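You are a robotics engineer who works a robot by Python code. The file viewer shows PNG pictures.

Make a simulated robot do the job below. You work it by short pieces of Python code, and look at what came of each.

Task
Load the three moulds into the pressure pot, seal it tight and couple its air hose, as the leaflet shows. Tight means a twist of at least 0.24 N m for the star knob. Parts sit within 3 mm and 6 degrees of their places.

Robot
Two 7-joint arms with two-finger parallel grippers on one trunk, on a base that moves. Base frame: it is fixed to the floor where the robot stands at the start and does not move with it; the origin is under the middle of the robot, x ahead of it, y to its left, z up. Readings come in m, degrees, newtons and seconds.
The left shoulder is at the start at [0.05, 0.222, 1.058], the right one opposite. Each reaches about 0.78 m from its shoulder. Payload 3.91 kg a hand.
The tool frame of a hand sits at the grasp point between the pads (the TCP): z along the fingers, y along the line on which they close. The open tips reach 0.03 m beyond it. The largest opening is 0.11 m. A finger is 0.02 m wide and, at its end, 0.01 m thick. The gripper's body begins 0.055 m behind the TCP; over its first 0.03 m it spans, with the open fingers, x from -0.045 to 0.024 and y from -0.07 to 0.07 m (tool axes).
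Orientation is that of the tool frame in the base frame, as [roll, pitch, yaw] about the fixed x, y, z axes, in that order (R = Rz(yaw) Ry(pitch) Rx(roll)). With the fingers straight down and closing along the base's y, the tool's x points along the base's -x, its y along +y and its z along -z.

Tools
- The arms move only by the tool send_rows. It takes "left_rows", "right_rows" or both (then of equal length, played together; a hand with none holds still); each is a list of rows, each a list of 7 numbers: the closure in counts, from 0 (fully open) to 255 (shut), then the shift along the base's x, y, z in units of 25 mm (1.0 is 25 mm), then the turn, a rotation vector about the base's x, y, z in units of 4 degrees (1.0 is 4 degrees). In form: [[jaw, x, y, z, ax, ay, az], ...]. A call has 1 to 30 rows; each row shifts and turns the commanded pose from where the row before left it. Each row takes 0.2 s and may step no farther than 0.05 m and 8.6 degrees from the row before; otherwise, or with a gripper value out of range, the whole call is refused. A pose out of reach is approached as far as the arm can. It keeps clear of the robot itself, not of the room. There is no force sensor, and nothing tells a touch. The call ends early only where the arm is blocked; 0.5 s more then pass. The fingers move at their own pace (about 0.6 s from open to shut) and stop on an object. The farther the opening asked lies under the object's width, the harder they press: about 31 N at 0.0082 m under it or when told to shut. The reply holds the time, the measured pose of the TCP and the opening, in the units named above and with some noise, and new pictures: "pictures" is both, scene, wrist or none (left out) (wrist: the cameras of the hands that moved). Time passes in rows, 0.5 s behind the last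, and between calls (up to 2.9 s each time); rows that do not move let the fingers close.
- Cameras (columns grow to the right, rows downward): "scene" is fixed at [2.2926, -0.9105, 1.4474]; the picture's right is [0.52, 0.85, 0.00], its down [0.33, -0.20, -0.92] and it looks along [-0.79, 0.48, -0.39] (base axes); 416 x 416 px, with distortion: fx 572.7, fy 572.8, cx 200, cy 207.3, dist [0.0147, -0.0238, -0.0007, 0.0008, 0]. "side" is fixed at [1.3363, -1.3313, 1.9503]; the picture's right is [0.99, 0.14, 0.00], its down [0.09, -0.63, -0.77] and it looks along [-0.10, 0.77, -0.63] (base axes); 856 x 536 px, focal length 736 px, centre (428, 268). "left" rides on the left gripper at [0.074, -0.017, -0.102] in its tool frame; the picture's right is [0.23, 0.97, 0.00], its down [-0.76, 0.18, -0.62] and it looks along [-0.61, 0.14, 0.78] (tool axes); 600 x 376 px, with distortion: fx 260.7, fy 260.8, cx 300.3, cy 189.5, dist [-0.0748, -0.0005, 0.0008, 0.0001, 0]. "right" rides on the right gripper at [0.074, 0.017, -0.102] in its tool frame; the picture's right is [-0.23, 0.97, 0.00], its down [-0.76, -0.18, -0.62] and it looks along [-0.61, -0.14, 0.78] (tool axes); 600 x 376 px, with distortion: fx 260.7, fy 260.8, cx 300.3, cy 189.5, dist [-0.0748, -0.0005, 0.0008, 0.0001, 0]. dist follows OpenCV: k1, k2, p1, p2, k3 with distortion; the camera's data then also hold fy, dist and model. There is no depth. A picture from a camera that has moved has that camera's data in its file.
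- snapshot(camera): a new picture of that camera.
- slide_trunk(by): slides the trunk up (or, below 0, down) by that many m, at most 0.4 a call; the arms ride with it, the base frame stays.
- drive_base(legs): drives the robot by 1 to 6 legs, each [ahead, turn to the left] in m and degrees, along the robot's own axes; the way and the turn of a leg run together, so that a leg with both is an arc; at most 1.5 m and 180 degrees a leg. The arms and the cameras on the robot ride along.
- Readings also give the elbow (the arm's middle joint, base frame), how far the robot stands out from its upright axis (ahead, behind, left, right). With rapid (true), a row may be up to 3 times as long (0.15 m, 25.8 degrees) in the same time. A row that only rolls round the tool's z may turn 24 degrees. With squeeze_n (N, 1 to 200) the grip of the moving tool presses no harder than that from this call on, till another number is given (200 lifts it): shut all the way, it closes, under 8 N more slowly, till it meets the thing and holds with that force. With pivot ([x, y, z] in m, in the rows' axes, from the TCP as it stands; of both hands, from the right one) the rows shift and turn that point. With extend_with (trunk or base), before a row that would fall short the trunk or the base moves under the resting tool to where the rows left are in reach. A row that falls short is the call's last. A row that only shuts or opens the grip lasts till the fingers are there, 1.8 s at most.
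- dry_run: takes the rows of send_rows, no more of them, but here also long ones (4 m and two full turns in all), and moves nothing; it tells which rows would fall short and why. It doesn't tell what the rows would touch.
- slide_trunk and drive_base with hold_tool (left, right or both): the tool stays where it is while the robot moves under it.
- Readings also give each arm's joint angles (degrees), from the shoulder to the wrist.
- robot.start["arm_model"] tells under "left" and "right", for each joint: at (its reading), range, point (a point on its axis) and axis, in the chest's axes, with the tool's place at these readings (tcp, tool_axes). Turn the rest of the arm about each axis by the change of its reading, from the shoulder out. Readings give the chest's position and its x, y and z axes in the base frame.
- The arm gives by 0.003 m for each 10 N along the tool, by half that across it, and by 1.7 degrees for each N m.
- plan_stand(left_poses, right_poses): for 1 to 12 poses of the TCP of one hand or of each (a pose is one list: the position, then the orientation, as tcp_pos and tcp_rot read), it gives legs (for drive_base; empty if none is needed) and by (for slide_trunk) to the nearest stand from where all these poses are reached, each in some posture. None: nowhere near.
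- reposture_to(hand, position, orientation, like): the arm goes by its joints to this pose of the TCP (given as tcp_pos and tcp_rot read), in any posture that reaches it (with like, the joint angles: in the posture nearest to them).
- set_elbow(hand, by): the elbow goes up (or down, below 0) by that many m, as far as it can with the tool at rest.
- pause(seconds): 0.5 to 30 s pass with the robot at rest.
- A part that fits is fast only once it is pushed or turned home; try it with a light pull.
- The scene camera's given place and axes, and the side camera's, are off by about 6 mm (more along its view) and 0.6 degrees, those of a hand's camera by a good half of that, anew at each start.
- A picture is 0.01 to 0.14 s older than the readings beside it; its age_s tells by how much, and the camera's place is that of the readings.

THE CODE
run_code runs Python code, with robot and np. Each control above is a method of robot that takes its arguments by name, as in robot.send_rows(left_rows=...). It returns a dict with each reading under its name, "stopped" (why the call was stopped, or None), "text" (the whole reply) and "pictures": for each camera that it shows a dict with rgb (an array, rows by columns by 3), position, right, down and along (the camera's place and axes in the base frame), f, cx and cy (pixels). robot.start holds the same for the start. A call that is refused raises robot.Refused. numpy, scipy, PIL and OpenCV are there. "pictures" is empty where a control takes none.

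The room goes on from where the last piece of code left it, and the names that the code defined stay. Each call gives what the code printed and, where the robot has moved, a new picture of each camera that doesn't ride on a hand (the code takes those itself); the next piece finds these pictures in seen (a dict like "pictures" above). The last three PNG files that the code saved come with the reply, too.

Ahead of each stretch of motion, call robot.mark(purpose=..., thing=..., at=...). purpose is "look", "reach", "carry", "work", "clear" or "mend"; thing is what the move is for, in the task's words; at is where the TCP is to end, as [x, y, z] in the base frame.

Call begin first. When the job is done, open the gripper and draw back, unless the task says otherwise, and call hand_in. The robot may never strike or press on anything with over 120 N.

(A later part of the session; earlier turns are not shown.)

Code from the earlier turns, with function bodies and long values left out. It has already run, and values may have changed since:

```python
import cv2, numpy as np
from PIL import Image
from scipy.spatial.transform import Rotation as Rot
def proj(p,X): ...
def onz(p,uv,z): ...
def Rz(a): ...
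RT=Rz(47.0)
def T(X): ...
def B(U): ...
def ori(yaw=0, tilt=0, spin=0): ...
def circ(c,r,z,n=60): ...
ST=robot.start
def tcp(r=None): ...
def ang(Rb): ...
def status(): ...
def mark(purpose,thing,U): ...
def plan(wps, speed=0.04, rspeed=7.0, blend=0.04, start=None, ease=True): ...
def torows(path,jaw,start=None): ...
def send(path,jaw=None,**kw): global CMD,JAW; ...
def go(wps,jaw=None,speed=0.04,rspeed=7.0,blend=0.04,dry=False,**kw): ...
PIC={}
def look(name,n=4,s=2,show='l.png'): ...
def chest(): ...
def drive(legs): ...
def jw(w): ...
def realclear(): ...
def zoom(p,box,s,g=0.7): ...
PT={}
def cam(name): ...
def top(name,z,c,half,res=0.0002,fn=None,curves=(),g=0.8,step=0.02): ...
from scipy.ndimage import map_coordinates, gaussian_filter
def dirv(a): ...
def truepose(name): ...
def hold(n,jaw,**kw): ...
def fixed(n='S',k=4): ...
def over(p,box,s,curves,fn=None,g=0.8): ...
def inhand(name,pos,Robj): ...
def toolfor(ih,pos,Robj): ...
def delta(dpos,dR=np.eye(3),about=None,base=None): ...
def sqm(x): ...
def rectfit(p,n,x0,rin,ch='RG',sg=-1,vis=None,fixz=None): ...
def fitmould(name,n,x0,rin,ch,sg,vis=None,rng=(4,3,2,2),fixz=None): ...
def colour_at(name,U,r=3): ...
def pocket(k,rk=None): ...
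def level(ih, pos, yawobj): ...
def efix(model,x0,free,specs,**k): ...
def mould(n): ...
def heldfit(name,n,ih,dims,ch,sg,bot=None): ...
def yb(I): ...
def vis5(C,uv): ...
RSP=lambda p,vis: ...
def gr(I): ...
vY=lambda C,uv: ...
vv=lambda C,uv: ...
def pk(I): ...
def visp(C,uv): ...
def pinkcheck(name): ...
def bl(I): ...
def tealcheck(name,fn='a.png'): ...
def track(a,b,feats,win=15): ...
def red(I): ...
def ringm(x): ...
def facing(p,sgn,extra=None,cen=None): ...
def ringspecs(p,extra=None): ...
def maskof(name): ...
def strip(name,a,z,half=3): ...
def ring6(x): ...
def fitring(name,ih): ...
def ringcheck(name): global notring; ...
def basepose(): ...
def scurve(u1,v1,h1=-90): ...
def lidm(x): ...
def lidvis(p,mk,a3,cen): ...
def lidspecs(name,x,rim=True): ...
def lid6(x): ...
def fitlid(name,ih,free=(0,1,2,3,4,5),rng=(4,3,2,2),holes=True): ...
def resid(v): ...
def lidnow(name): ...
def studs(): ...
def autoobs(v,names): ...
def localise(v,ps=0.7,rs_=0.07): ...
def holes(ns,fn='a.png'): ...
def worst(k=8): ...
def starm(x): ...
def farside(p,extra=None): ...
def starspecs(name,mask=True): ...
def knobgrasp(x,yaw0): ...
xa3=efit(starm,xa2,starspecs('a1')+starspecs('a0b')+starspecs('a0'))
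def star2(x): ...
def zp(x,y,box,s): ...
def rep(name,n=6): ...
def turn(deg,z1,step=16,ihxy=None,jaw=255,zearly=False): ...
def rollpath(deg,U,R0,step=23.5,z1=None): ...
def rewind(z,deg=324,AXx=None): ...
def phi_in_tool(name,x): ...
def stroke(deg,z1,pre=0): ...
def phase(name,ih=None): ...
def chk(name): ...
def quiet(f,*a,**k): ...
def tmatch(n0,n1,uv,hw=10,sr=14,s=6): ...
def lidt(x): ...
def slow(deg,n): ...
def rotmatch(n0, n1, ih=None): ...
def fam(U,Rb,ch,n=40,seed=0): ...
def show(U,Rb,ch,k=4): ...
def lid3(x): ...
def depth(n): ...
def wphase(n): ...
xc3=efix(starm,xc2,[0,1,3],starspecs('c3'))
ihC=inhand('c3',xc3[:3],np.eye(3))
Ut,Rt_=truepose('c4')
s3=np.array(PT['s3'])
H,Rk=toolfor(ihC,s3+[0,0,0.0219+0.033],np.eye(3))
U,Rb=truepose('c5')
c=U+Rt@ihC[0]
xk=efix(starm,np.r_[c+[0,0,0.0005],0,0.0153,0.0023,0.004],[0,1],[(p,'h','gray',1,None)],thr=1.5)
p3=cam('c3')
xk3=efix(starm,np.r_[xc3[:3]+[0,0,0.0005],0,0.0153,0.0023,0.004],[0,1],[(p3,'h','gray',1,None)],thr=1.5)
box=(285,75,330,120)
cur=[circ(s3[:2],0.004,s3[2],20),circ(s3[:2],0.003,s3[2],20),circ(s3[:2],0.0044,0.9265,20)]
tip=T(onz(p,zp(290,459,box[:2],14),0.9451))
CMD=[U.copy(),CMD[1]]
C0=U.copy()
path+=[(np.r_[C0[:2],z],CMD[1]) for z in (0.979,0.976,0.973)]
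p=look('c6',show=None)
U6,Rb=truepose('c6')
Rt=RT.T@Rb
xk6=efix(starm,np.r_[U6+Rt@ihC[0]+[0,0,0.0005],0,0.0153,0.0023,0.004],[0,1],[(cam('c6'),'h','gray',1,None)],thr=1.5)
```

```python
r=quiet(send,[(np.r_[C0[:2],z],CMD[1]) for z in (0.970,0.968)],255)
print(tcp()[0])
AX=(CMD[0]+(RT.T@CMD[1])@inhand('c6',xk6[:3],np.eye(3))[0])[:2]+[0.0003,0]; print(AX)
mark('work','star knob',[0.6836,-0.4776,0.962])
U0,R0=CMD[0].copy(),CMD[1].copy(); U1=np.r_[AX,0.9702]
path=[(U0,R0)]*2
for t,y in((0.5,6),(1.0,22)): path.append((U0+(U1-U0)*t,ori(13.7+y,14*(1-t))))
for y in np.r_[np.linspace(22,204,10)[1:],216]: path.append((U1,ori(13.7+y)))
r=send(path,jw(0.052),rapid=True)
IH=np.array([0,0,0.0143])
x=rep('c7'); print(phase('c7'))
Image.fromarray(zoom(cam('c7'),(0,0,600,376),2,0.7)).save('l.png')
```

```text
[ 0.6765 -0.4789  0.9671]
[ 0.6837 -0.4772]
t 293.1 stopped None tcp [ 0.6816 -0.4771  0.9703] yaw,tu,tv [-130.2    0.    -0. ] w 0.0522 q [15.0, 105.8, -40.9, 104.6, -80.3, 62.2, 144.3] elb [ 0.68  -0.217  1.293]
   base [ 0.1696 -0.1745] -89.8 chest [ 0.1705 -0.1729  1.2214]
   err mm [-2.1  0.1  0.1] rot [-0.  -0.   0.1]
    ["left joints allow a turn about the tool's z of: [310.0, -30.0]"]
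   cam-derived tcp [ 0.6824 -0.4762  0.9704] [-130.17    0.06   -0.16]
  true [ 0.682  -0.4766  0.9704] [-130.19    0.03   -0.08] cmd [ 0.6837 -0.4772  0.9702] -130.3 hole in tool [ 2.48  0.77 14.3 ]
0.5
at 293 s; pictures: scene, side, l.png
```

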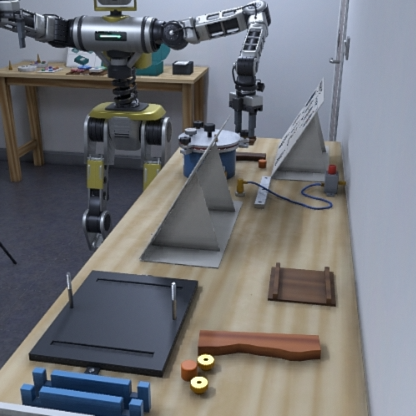

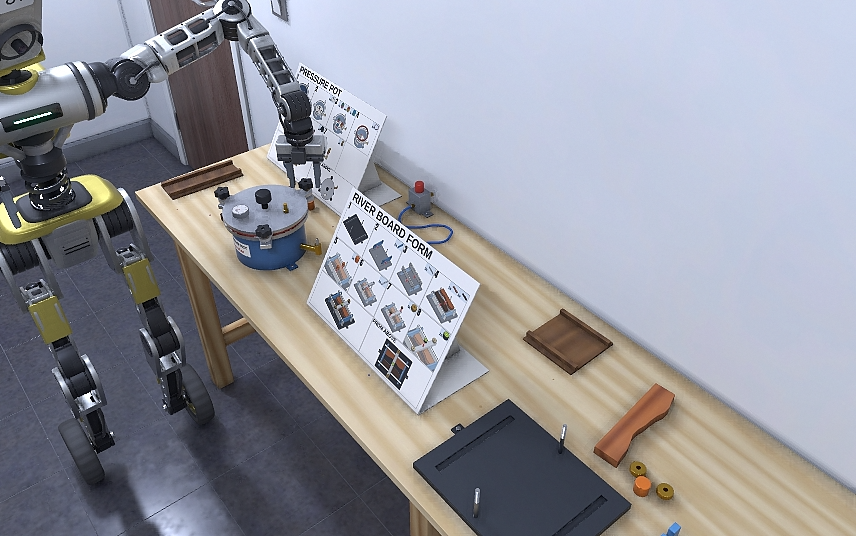

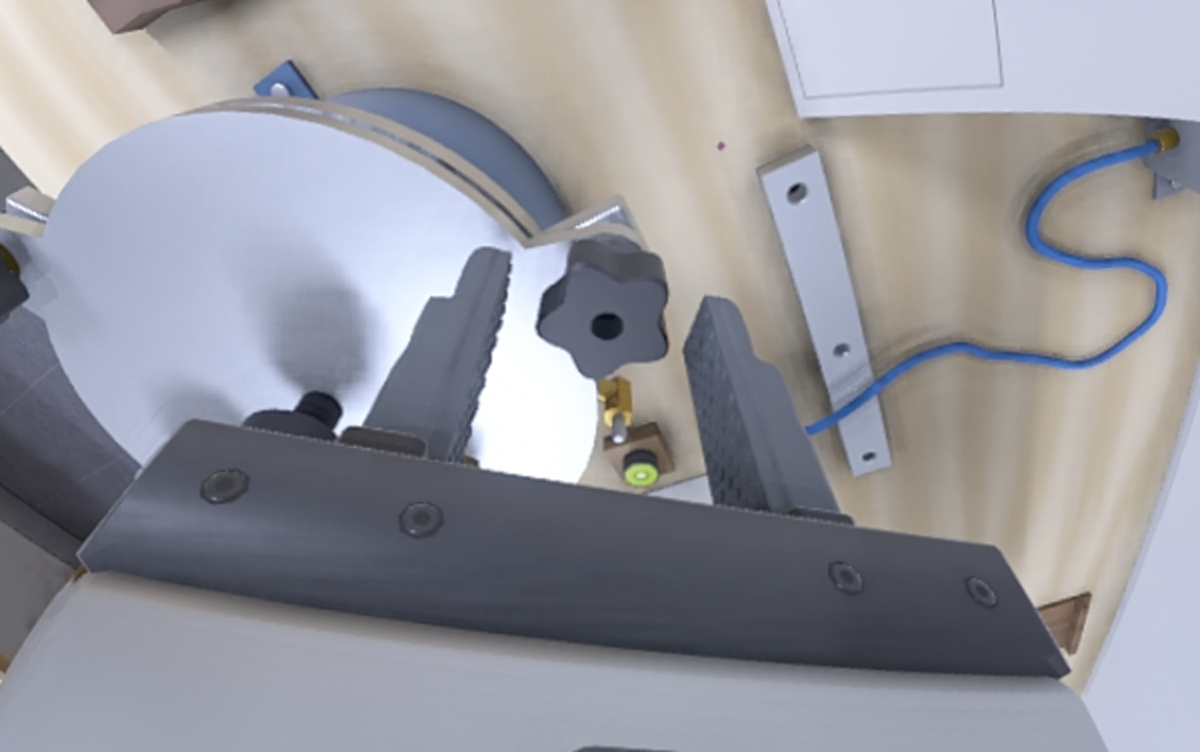

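```python
U,Rb=truepose('c7'); Rt=RT.T@Rb
AX=AX+(Rt@np.array([0.0010,0.0009,0]))[:2]; print(AX)
R0=CMD[1].copy()
r=quiet(send,[(np.r_[AX,0.9688],R0)]*3+[(np.r_[AX,z],R0) for z in (0.967,0.9655)],[jw(0.045)]+[255]*4)
x=rep('c8',n=4)
r=quiet(stroke,-310,0.9648)
x=rep('c9',n=4); print(phase('c9'),ST['left_grip_width'])
r=quiet(send,[(np.r_[AX,z],CMD[1]) for z in (0.9685,0.9712)],255)
x=rep('c10',n=4); status()
Image.fromarray(np.hstack([zoom(cam(n),(255,115,345,205),5,0.6) for n in ('c8','c9','c10')])).save('l.png')
```

```text
[ 0.6851 -0.477 ]
   cam-derived tcp [ 0.6844 -0.4769  0.969 ] [-129.99    0.13   -0.09]
  true [ 0.6836 -0.4767  0.9692] [-130.04    0.14   -0.11] cmd [ 0.6851 -0.477   0.9655] -130.3 hole in tool [ 1.42 -0.11 14.3 ]
   cam-derived tcp [ 0.6844 -0.4786  0.9691] [-80.03   0.32  -0.08]
  true [ 0.6838 -0.4784  0.9687] [-80.02   0.27  -0.07] cmd [ 0.6851 -0.477   0.9648] -80.3 hole in tool [ 1.4  -0.02 14.3 ]
71.5 0.0327
   cam-derived tcp [ 0.6844 -0.4787  0.9691] [-80.09   0.25   0.  ]
  true [ 0.6838 -0.4784  0.9688] [-80.15   0.18  -0.04] cmd [ 0.6851 -0.477   0.9712] -80.3 hole in tool [ 1.37 -0.06 14.3 ]
t 298.5 stopped None tcp [ 0.6833 -0.4782  0.9684] yaw,tu,tv [-80.2    0.12  -0.08] w 0.0327 q [23.4, 103.7, -46.4, 104.5, -82.8, 65.4, -165.3] elb [ 0.687 -0.211  1.272]
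   base [ 0.1697 -0.1746] -89.8 chest [ 0.1708 -0.1749  1.2197]
at 299 s; pictures: scene, side, l.png
```

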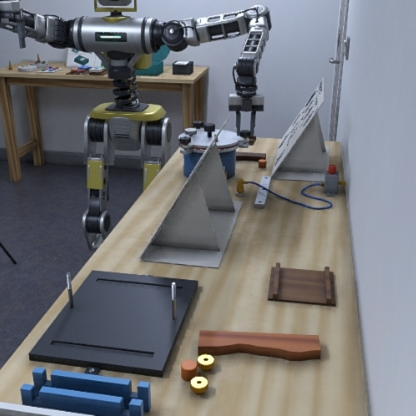

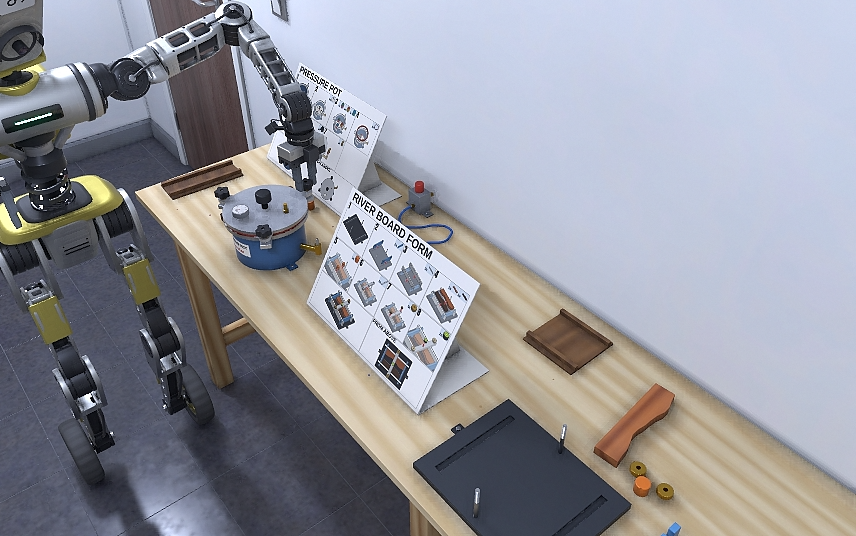

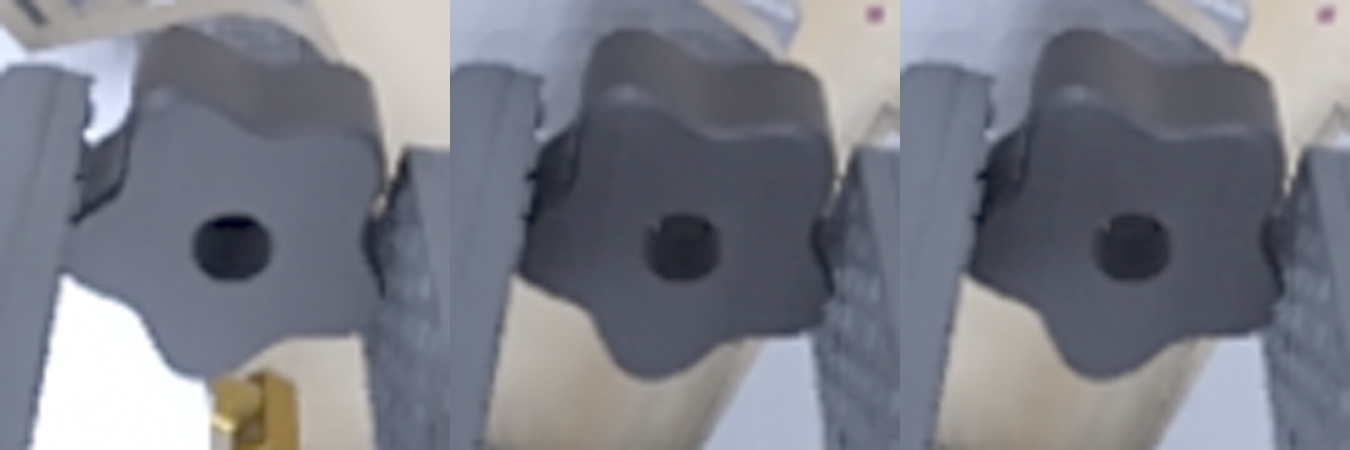

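```python
TOT=310; z=0.9665; AX=AX+[0,0.0002]; prev=71.5
for k in range(3):
    r=quiet(rewind,z)
    r=quiet(stroke,-324,z-0.0014,pre=2); z-=0.00113; TOT+=324
    n='c%d'%(11+k); lag,ph=quiet(chk,n); x=rep(n,n=4); slip=(ph-prev-36+6)%72-6; prev=ph
    print(TOT,'slip',slip,'depth',depth(n),ST['left_grip_width'])
    if lag>0.7 or abs(slip)>5 or r['stopped']: break
status()
Image.fromarray(zoom(cam(n),(0,0,600,376),2,0.8)).save('l.png')
```

```text
>> c11 z 0.9663 lag -0.08 phase 35.5
   cam-derived tcp [ 0.6848 -0.4771  0.9658] [-80.36  -0.14  -0.04]
  true [ 0.6843 -0.4772  0.9663] [-80.38  -0.17  -0.04] cmd [ 0.6851 -0.4768  0.9651] -80.3 hole in tool [ 0.61 -0.01 14.3 ]
634 slip 0.0 depth 6.03 0.0328
  >> c12 z 0.9650 lag 0.04 phase 71.5
   cam-derived tcp [ 0.6853 -0.4776  0.9652] [-80.23   0.17  -0.18]
  true [ 0.6849 -0.4778  0.965 ] [-80.26   0.19  -0.12] cmd [ 0.6851 -0.4768  0.964 ] -80.3 hole in tool [ 0.4  0.1 14.3]
958 slip 0.0 depth 4.92 0.0328
  >> c13 z 0.9634 lag -0.38 phase 34.5
   cam-derived tcp [ 0.684  -0.4771  0.9628] [-80.66   0.1   -0.1 ]
  true [ 0.6842 -0.4762  0.9634] [-80.68   0.06  -0.1 ] cmd [ 0.6851 -0.4768  0.9628] -80.3 hole in tool [-0.46  0.07 14.3 ]
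1282 slip -1.0 depth 3.72 0.033
t 323.9 stopped None tcp [ 0.6844 -0.4753  0.964 ] yaw,tu,tv [-80.7    0.02  -0.1 ] w 0.033 q [22.9, 103.5, -46.7, 104.2, -82.8, 64.7, -166.0] elb [ 0.685 -0.216  1.273]
   base [ 0.1697 -0.1746] -89.8 chest [ 0.1704 -0.1736  1.2185]
at 324 s; pictures: scene, side, l.png
```

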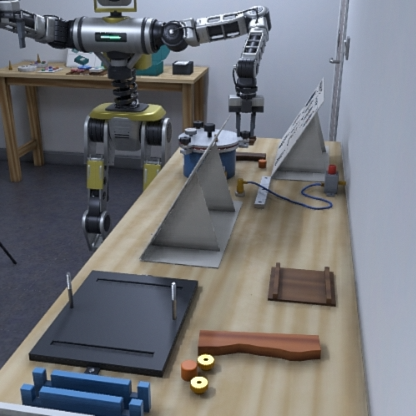

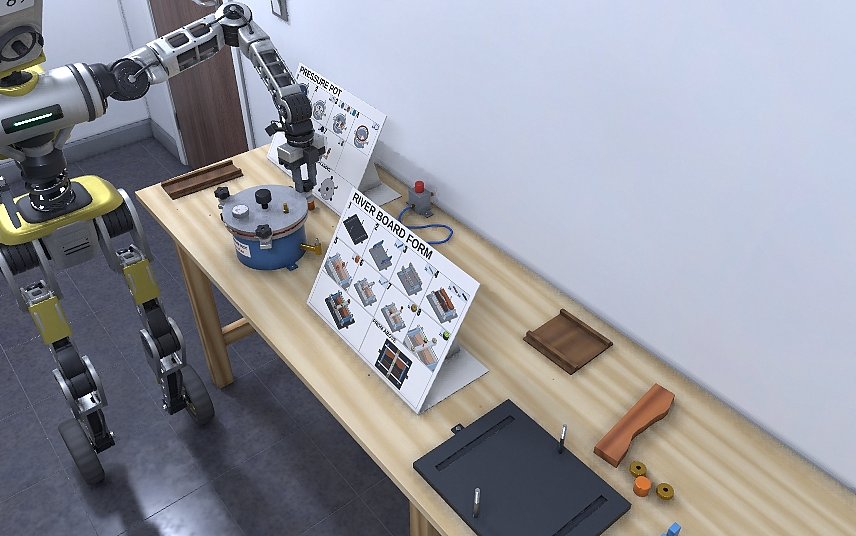

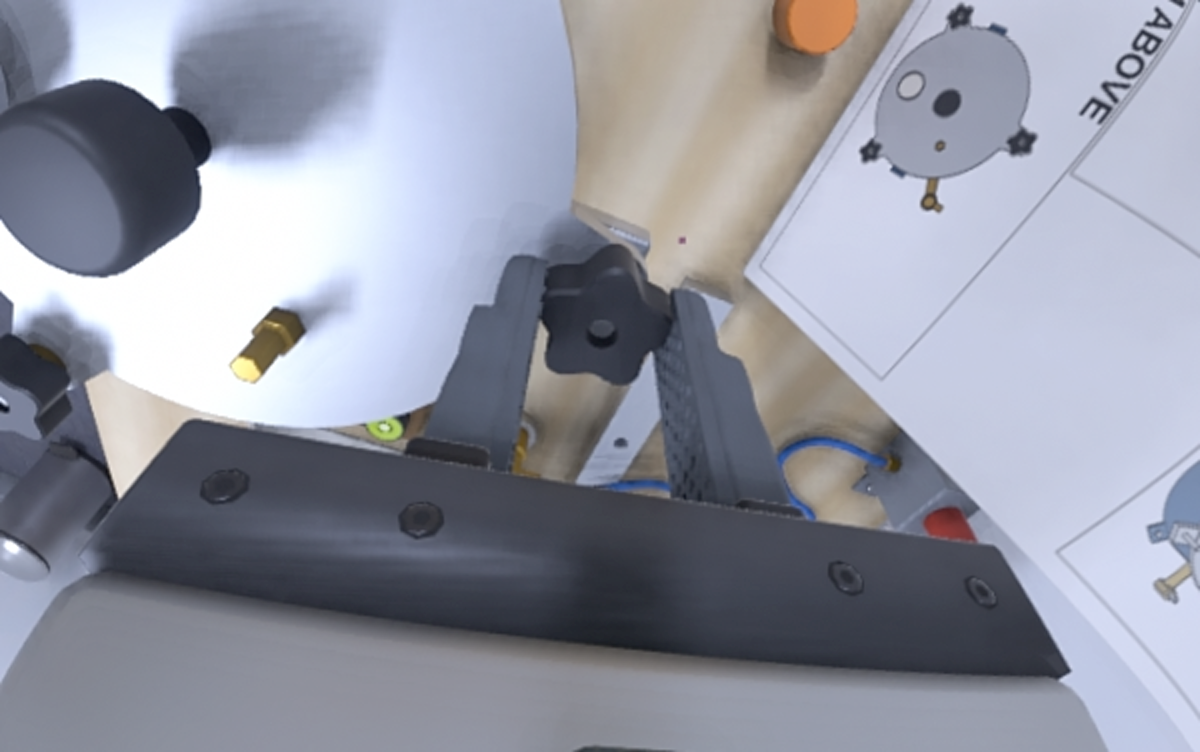

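```python
def eased(deg,dz=0):
    U=CMD[0].copy(); R0=CMD[1].copy(); a=abs(deg); st=[]
    for s in (1.5,3.5,6):
        if sum(st)+s<=a: st.append(s)
    rem=a-sum(st); n=int(np.ceil(rem/14)) if rem>1e-6 else 0; st+= [rem/n]*n if n else []
    cs=np.cumsum(st[::-1])
    return send([(U+[0,0,dz*c/a],RT@Rz(np.sign(deg)*c)@RT.T@R0) for c in cs],255,rapid=True)
r=quiet(rewind,0.9632); r=quiet(hold,2,255)
prev=(prev+36)%72; LOGC=[]
for i,d in enumerate([90,40,30,30,30,30,30,30]):
    r=quiet(eased,-d,-d/360*0.00125); TOT+=d
    n='c14_%d'%i; lag,ph=quiet(chk,n); slip=(ph-prev+6)%72-6; prev=ph
    print(TOT,'slip',slip,'depth',depth(n),ST['left_grip_width'])
    if lag>0.85 or abs(slip)>5 or r['stopped']: break
status()
Image.fromarray(zoom(cam(n),(0,0,600,376),2,0.8)).save('l.png')
```

```text
>> c14_0 z 0.9626 lag -0.05 phase 0.0
1372 slip 1.5 depth 3.39 0.033
  >> c14_1 z 0.9633 lag 0.24 phase 71.0
1412 slip -1.0 depth 3.27 0.033
  >> c14_2 z 0.9623 lag 0.91 phase 70.5
1442 slip -0.5 depth 3.08 0.033
t 334.2 stopped None tcp [ 0.684  -0.4781  0.9623] yaw,tu,tv [84.6   0.02  0.2 ] w 0.033 q [18.2, 104.1, -43.3, 104.1, -81.9, 63.5, -0.7] elb [ 0.686 -0.218  1.28 ]
   base [ 0.1697 -0.1746] -89.8 chest [ 0.171  -0.1735  1.2199]
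at 334 s; pictures: scene, side, l.png
```

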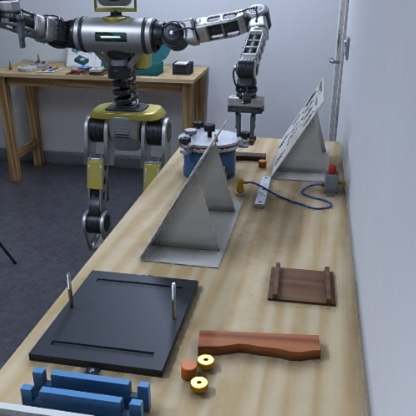

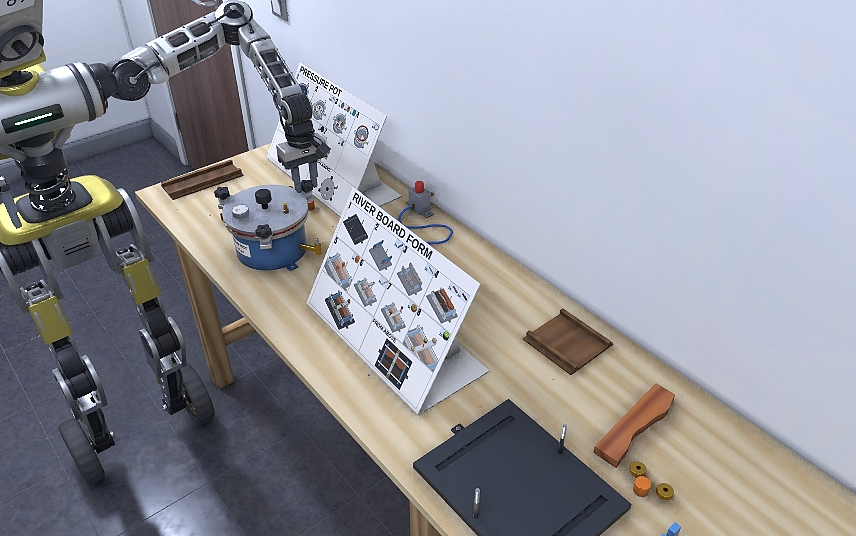

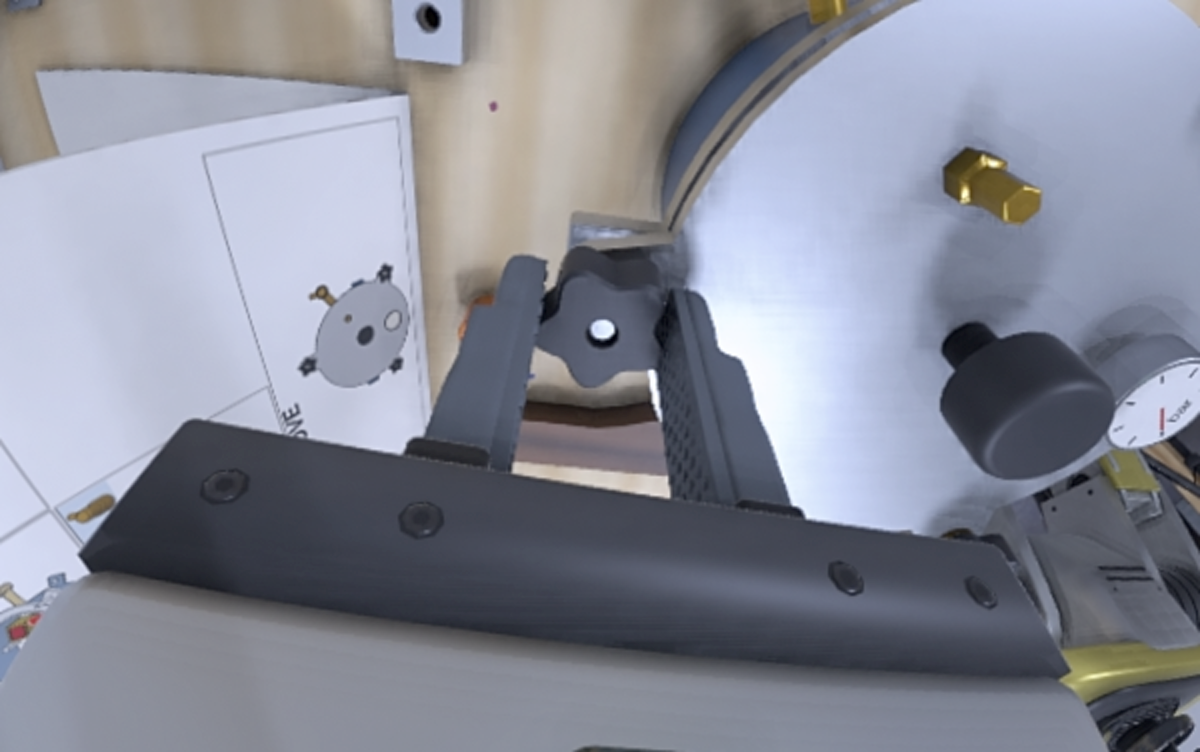

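```python
w0=wphase(n)
r=quiet(slow,-10,4); TOT+=10
lag,ph=quiet(chk,'c15'); print(TOT,'knob turned',(w0-wphase('c15')+36)%72-36,'depth',depth('c15'),ST['left_grip_width'])
status()
# reach of knob B from this stand
ch=chest(); print(ch[0])
show([0.5056,-0.374,0.963],ori(100),ch,4); show([0.5056,-0.374,1.01],ori(100),ch,4)
```

```text
>> c15 z 0.9629 lag 1.34 phase 0.5
1452 knob turned 7.578273735618467 depth 3.33 0.0329
t 335.2 stopped None tcp [ 0.684  -0.4782  0.9623] yaw,tu,tv [74.9   0.17  0.26] w 0.0329 q [18.4, 104.1, -43.5, 104.1, -81.9, 63.5, -10.3] elb [ 0.685 -0.218  1.278]
   base [ 0.1696 -0.1745] -89.8 chest [ 0.171  -0.1735  1.22  ]
[ 0.171  -0.1735  1.22  ]
  none
  none
at 335 s; pictures: scene, side
```

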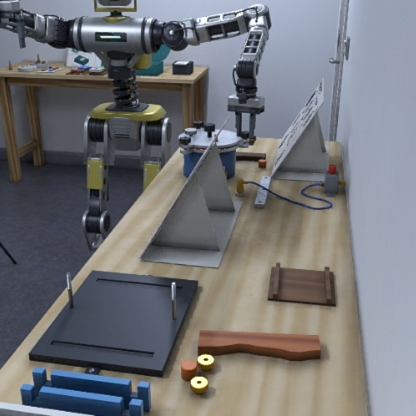

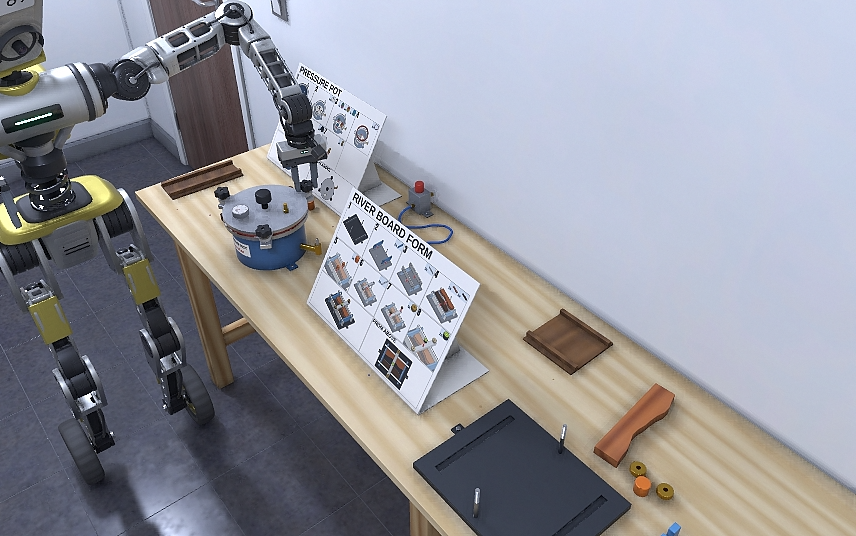

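```python
U0=CMD[0].copy(); y0=ang(CMD[1])[0]; print(y0,wphase('b13'))
s2=np.array([0.5056,-0.374])
def tiltori(yaw,tilt,head): return RT@Rot.from_rotvec(np.radians(tilt)*np.r_[dirv(head-90),0]).as_matrix()@RT.T@ori(yaw)
print(ang(tiltori(0,10,0)),ang(ori(0,10)))
for tilt,head in ((0,0),(4,127),(7,127),(10,127)):
    Rb=tiltori(115,tilt,head); zt=(RT.T@Rb)[:,2]; G=np.r_[s2,0.942]-zt*0.0205
    wps=[(np.r_[U0[:2],1.015],ori(y0)),([0.60,-0.39,1.02],ori(100)),(G+[0,0,0.04],Rb),(G,Rb)]
    print(tilt,G.round(4),np.round(ang(Rb),1),robot.dry_run(left_rows=torows(plan(wps,rspeed=8),100))['text'][:420])
print(T(onz(fixed('S'),(222,386),0)),T(onz(fixed('S'),(203,423),0)))
```

```text
73.70000000000003 7.428946930024637
(np.float64(-6.18602449552361e-15), np.float64(9.999999999999998), np.float64(5.46292886316902e-16)) (np.float64(-1.7808335936190607e-15), np.float64(10.0), np.float64(-2.488457840489771e-16))
0 [ 0.5056 -0.374   0.9625] [115.  -0.  -0.] left hand would fall short: row 8 (row 8: joint 4 at its end (1 is at the shoulder); short by 0.035 m and 6.0 degrees; the last pose is in reach with the trunk moved by -0.2 m; with extend_with the robot looks for a place from which the rows are in reach)
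4 [ 0.5065 -0.3751  0.9625] [115.   -2.4   3.2] left hand would fall short: row 8 (row 8: joint 4 at its end (1 is at the shoulder); short by 0.019 m and 3.0 degrees; the last pose is in reach with the trunk moved by -0.15 m; with extend_with the robot looks for a place from which the rows are in reach)
7 [ 0.5071 -0.376   0.9623] [114.9  -4.2   5.6] every row is in reach
10 [ 0.5077 -0.3768  0.9622] [114.8  -6.    8. ] every row is in reach
[ 0.4712 -0.0847 -0.    ] [ 0.3469 -0.1935 -0.    ]
at 335 s; pictures: scene, side
```

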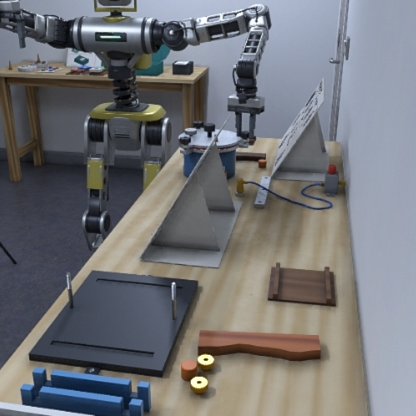

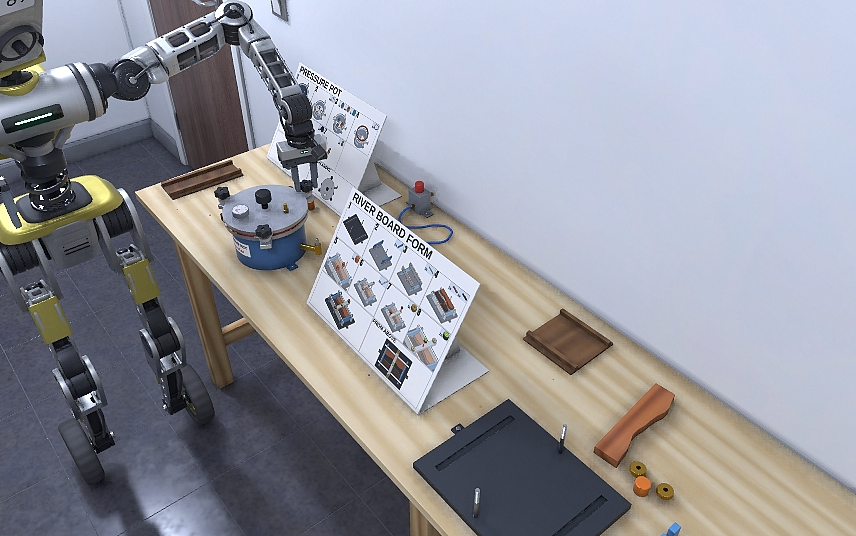

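```python
AXC=AX.copy(); WPC=wphase('c15')
RB2=ori(151.4,10); zt=(RT.T@RB2)[:,2]; G=np.r_[s2,0.942]-zt*0.0195
wps=[(np.r_[U0[:2],1.012],ori(y0+6)),([0.60,-0.40,1.022],ori(120,6)),(G-zt*0.05,RB2)]
full=plan(wps+[(G,RB2)],rspeed=8); Rend=RT@Rz(-60)@RT.T@RB2
full+=[delta([0,0,0],Rz(-a),about=np.r_[s2,0.942],base=(G,RB2)) for a in range(8,65,8)]
d=robot.dry_run(left_rows=torows(full,100)[:30])['text']; print(len(full),d)
if d.startswith('every'):
    mark('clear','star knob',np.r_[U0[:2],1.012]); r=quiet(hold,2,jw(0.052))
    mark('reach','star knob',G)
    r=go(wps,jaw=jw(0.052),rspeed=8)
    p=look('b14',show=None)
    xb2=np.r_[s2,0.9483,7.4,xa3[4:]]
    over(cam('b14'),(0,0,600,376),2,list(starm(xb2).values()),fn='l.png')
```

```text
22 every row is in reach
t 339.6 stopped None tcp [ 0.5133 -0.3811  1.0128] yaw,tu,tv [151.3   -8.59   4.69] w 0.0519 q [19.3, 123.1, -43.1, 141.9, -71.9, 53.8, 86.3] elb [ 0.65  -0.186  1.365]
   base [ 0.1696 -0.1745] -89.8 chest [ 0.1706 -0.1737  1.2212]
   err mm [-2.9 -1.3  2.4] rot [-0.1  -0.18 -0.1 ]
    ["left joints allow a turn about the tool's z of: [260.0, -110.0]"]
   cam-derived tcp [ 0.5144 -0.3808  1.0121] [151.52  -8.59   4.54]
at 340 s; pictures: scene, side, l.png
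```

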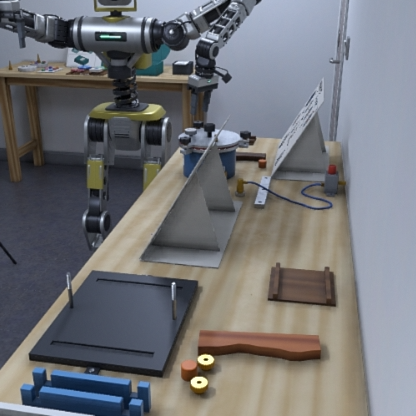

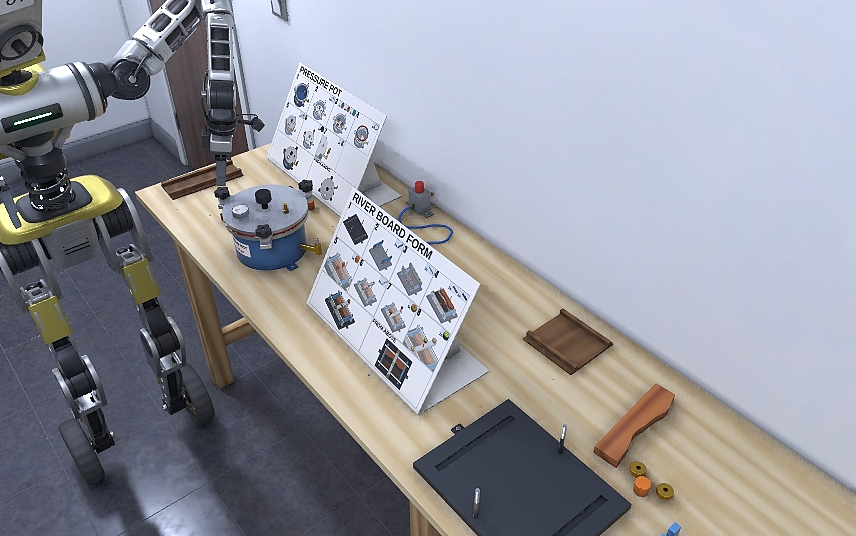

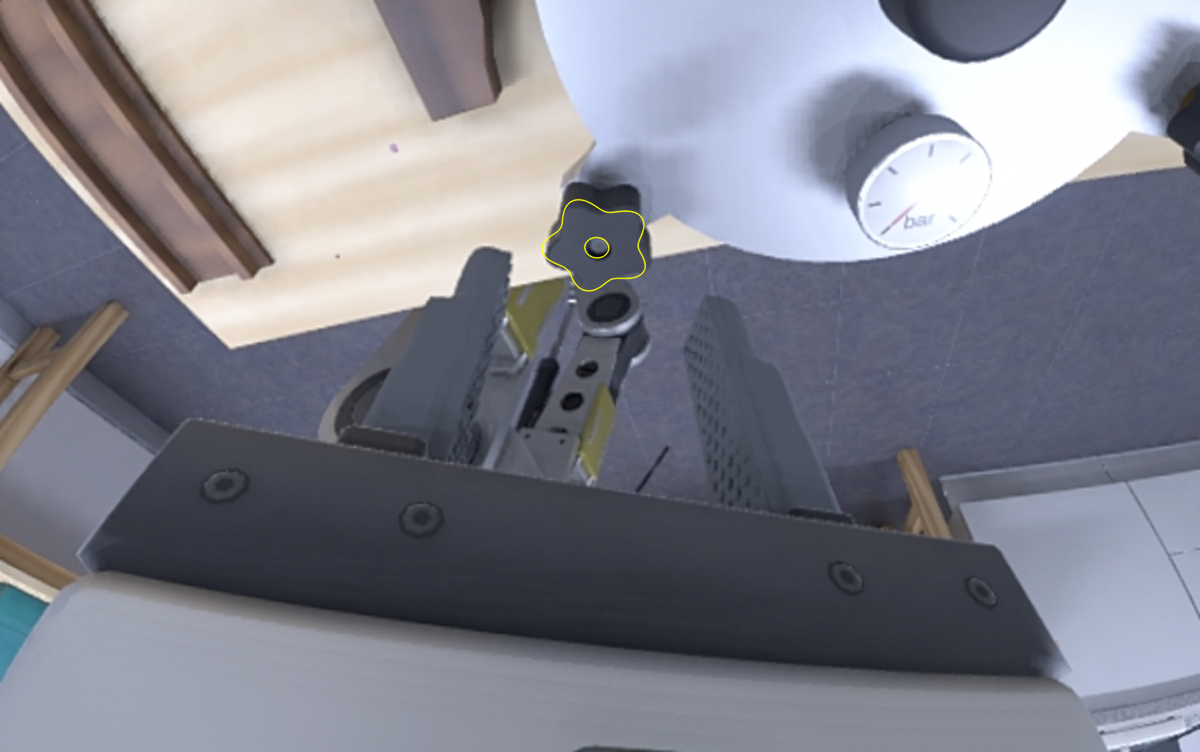

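```python
U,Rb=truepose('b14')
xb2=efix(starm,xb2,[0,1],[(cam('b14'),'h','gray',1,lambda C,uv:uv[:,1]>uv[:,1].mean()-1.5)],thr=1.5)
CMD=[U.copy(),CMD[1]]
G=np.r_[(s2+xb2[:2])/2,0.942]-zt*0.0195
r=go([(G,RB2)],jaw=jw(0.047),speed=0.018)
p=look('b15',show=None); U,Rb=truepose('b15'); Rt=RT.T@Rb
xb3=efix(starm,xb2,[0,1],[(cam('b15'),'h','gray',1,lambda C,uv:uv[:,1]>uv[:,1].mean()-1.5)],thr=1.5)
print('mid in tool',(Rt.T@(np.r_[xb3[:2],0.942]-U)*1000).round(1))
over(cam('b15'),(200,80,410,250),5,list(star2(xb3).values()),fn='l.png',g=0.6);
```

```text
fit [ 0.5046 -0.3745] n [12] med 0.12
t 340.9 stopped None tcp [ 0.5084 -0.3757  0.9619] yaw,tu,tv [151.4   -8.59   4.67] w 0.0472 q [11.3, 115.7, -46.0, 141.2, -86.4, 48.3, 94.4] elb [ 0.666 -0.216  1.34 ]
   base [ 0.1696 -0.1745] -89.8 chest [ 0.1707 -0.1738  1.2212]
   err mm [0.3 0.2 0.7] rot [-0.1  -0.18  0.  ]
    ["left joints allow a turn about the tool's z of: [260.0, -110.0]"]
   cam-derived tcp [ 0.5089 -0.3763  0.9617] [151.58  -8.74   4.56]
fit [ 0.5037 -0.3748] n [12] med 0.12
mid in tool [-1.5  1.2 20.4]
at 341 s; pictures: scene, side, l.png
```

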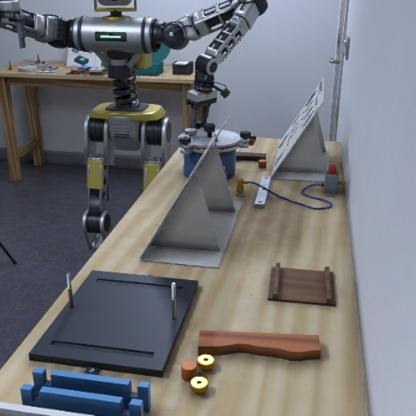

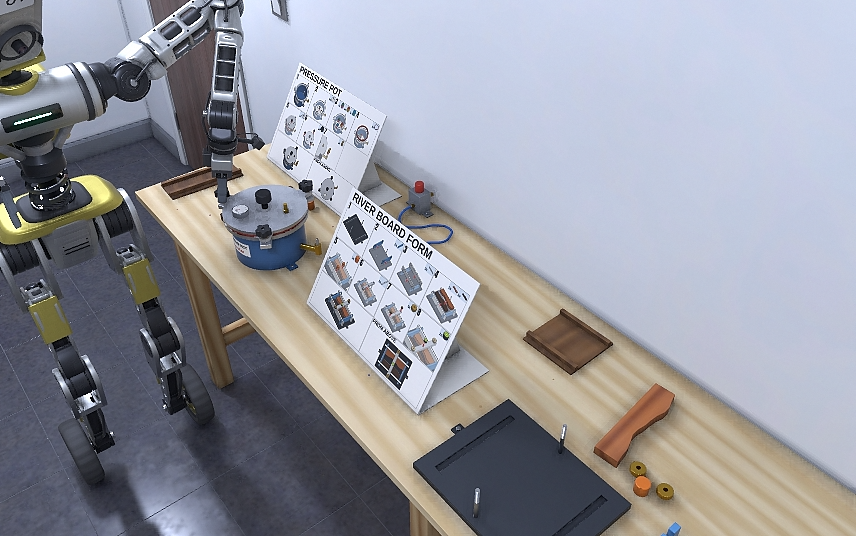

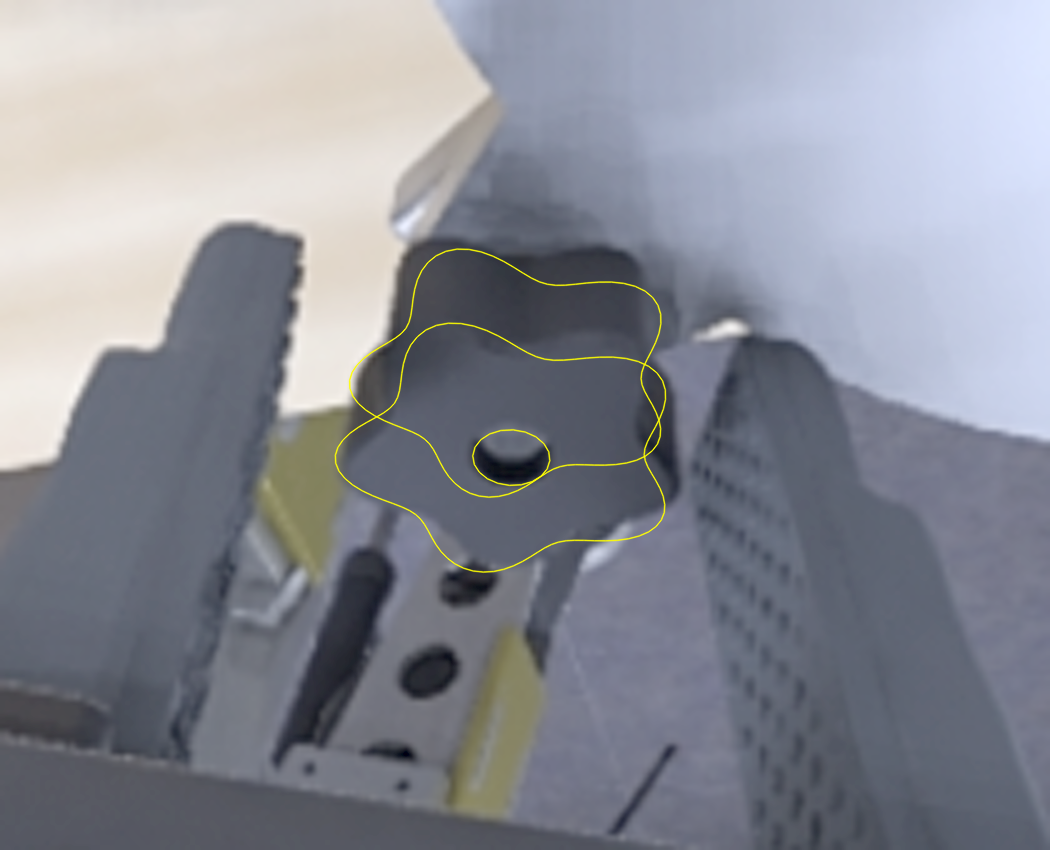

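```python
def wph(name,c,z,r_in=0.0143,r_out=0.0168,mask=None):
    p=cam(name); I=gaussian_filter(p['rgb'].astype(float).mean(2),0.6); sc=[]; ph=np.arange(0,72,0.5)
    for f in ph:
        v=[]
        for r0 in (r_in,r_out):
            uv=proj(p,B(starm([c[0],c[1],z,f,r0,0.0023,0.004])['s'])); v.append(map_coordinates(I,[uv[:,1],uv[:,0]],order=1))
        sc.append(np.minimum(np.abs(v[0]-v[1]),15).mean()-0.3*np.abs(v[0]-np.median(v[0])).mean())
    return ph[int(np.argmax(sc))]
print('B',wph('b14',xb2,0.9483),wph('b15',xb3,0.9483),'left at',wphase('b13'))
print('A left at',wphase('a16'))
ims=[top('b15',0.9483,xb3[:2],0.03,0.00015,curves=[starm(np.r_[xb3[:3],7.4,0.0153,0.0023,0.004])['s']],g=0.55),
     top('b13',0.9483,s2,0.03,0.00015,curves=[starm(np.r_[s2,0.9483,7.4,0.0153,0.0023,0.004])['s']],g=0.55),
     top('b14',0.9483,xb2[:2],0.03,0.00015,curves=[starm(np.r_[xb2[:3],7.4,0.0153,0.0023,0.004])['s']],g=0.55)]
s1=np.array([0.5058,-0.5803])
ims2=[top(n,0.9478,s1,0.03,0.00015,curves=[starm(np.r_[s1,0.9478,22.7,0.0153,0.0023,0.004])['s']],g=0.55) for n in('a16','b3','c13')]
Image.fromarray(np.vstack([np.hstack([i[:400,:400] for i in ims]),np.hstack([i[:400,:400] for i in ims2])])).save('l.png')
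```

```text
B 17.5 22.0 left at 7.428946930024637
A left at 22.675470068405716
at 341 s; pictures: l.png
```

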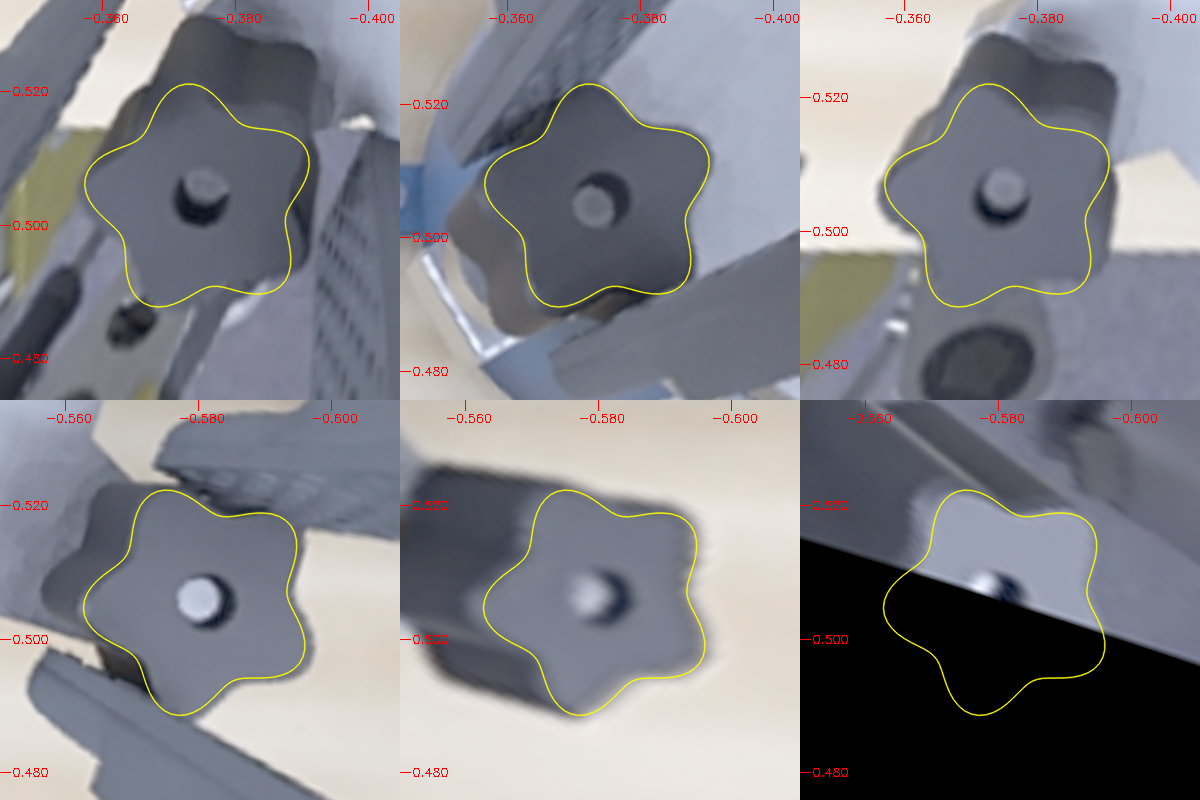

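```python
def vis(n,c):
    p=cam(n); uv=proj(p,B([c[0],c[1],0.948]))[0]; d=(B(np.array([c[0],c[1],0.948]))-p['position'])@np.array(p['along'])
    return d>0.03 and -12<uv[0]<612 and -12<uv[1]<376 and maskof(n)(None,uv[None])[0], uv.round(0)
names=[k for k in PIC if k[0] in 'bc' and k[1].isdigit()]
for lab,c in (('A',s1),('B',s2),('C',PT['s3'])):
    print(lab,[(n,tuple(vis(n,c)[1].astype(int).tolist())) for n in names if vis(n,c)[0] and abs(vis(n,c)[1][0]-300)>30])
```

```text
A [('b1', (541, 326)), ('b2', (539, 325)), ('b3', (446, 236)), ('c9', (1, 193)), ('c10', (2, 193)), ('c11', (1, 196)), ('c12', (-3, 197)), ('c13', (-1, 202)), ('c14_1', (604, 203)), ('c15', (497, 85))]
B [('c5', (514, 53)), ('c15', (525, 271))]
C [('b3', (586, 38)), ('b6', (548, 248)), ('b7', (549, 249)), ('b8', (550, 246)), ('b9', (551, 249)), ('b10', (553, 251)), ('b11_0', (24, 229))]
at 341 s; pictures: none, as the robot has not moved
```

```python
ims=[zoom(cam(n),(0,160,45,230),5,0.55) for n in ('c9','c10','c11','c12','c13')]
ims2=[top(n,0.9478,s1,0.0225,0.0002,curves=[starm(np.r_[s1,0.9478,22.7,0.0153,0.0023,0.004])['s']],g=0.55,step=1)[:225,:225] for n in('c9','c11','c13','c14_1','b14')]
Image.fromarray(np.vstack([np.hstack(ims),np.hstack(ims2)])).save('l.png')
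Image.fromarray(zoom(cam('c15'),(300,0,600,300),3,0.7)).save('m.png')
```

```text
at 341 s; pictures: l.png, m.png
```

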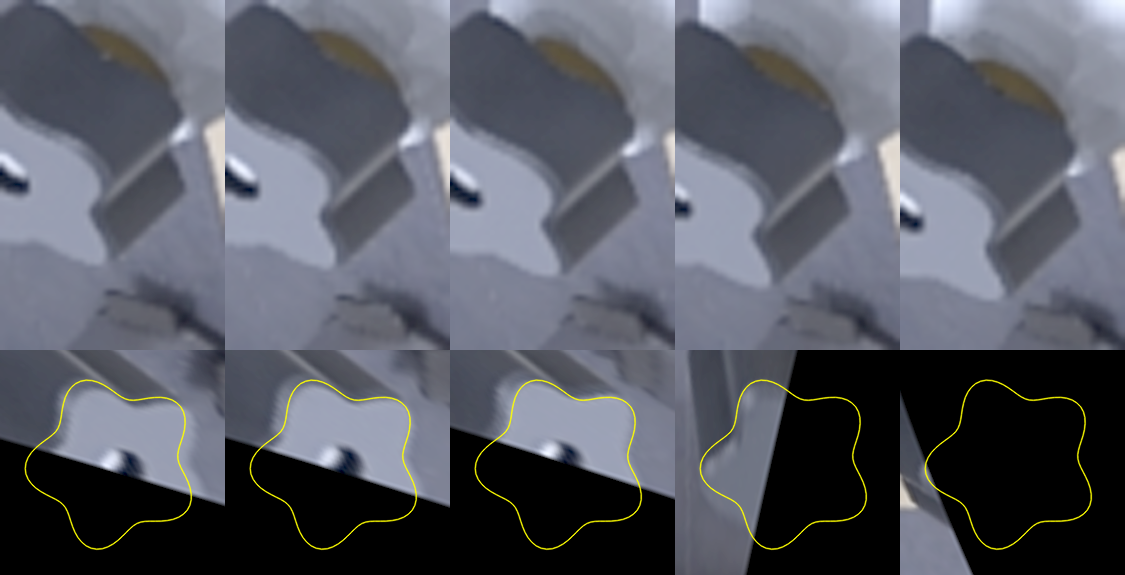

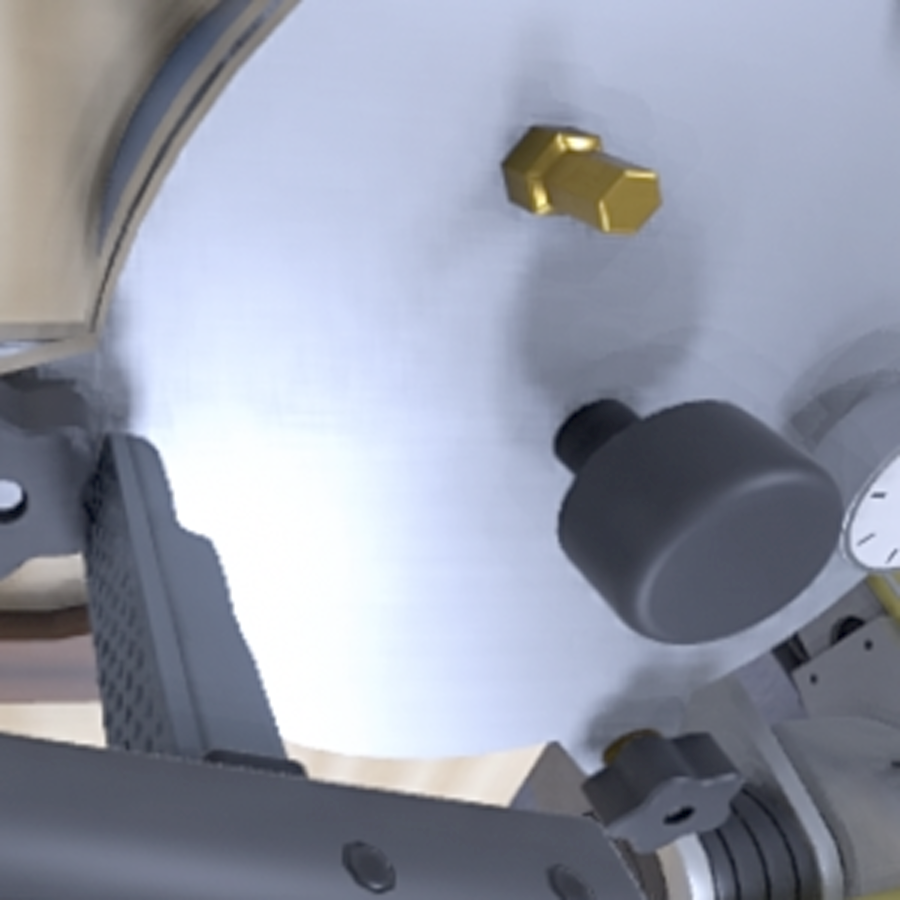

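```python
cen=CMD[0]+Rt@np.array([-0.0010,0.0012,0.0204])
U1,R1=delta(Rt@np.array([-0.0010,0.0012,0]),np.eye(3))
pa=[delta([0,0,0],Rz(a),about=cen,base=(U1,R1)) for a in (6.5,12.6)]
print(robot.dry_run(left_rows=torows(pa,150))['text'])
mark('work','star knob',pa[-1][0])
r=quiet(send,pa+[pa[-1]]*3,[jw(0.046)]*2+[255]*3)
def cone(deg,n):
    b=(CMD[0].copy(),CMD[1].copy()); return send([delta([0,0,0],Rz(deg*(i+1)/n),about=cen,base=b) for i in range(n)],255)
def chk2(name):
    p=look(name,n=4,show=None); U,Rb=truepose(name); Rt=RT.T@Rb
    rv=T(np.degrees(Rot.from_matrix(Rb@CMD[1].T).as_rotvec()))
    x=efix(starm,xb3,[0,1],[(cam(name),'h','gray',1,lambda C,uv:uv[:,1]>uv[:,1].mean()-1.5)],thr=1.5,verbose=False)
    w=wph(name,x,0.9483); print('  >>',name,'yaw %.1f lag %.2f wphase %.1f width %.4f'%(ang(Rb)[0],rv[2],w,ST['left_grip_width']),((U-CMD[0])*1000).round(1),ST['left_joint angles'][3]); return rv[2],w
lag0,w0=quiet(chk2,'b16')
for i in range(5):
    r=quiet(cone,-10,4); lag,w=quiet(chk2,'b17_%d'%i)
    if lag-lag0>1.05 or r['stopped'] or ST['left_grip_width']>0.0338: break
Image.fromarray(np.hstack([zoom(cam(n),(255,115,345,205),6,0.55) for n in ('b16','b17_%d'%i)])).save('l.png')
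```

```text
every row is in reach
  >> b16 yaw 164.2 lag 0.20 wphase 19.5 width 0.0329 [ 0.6  1.3 -1.1] 142.0
  >> b17_0 yaw 154.9 lag 0.94 wphase 11.5 width 0.0329 [ 0.7  1.4 -1.2] 141.5
  >> b17_1 yaw 145.1 lag 1.08 wphase 11.0 width 0.0340 [ 1.1  1.2 -1.3] 140.9
at 345 s; pictures: scene, side, l.png
```

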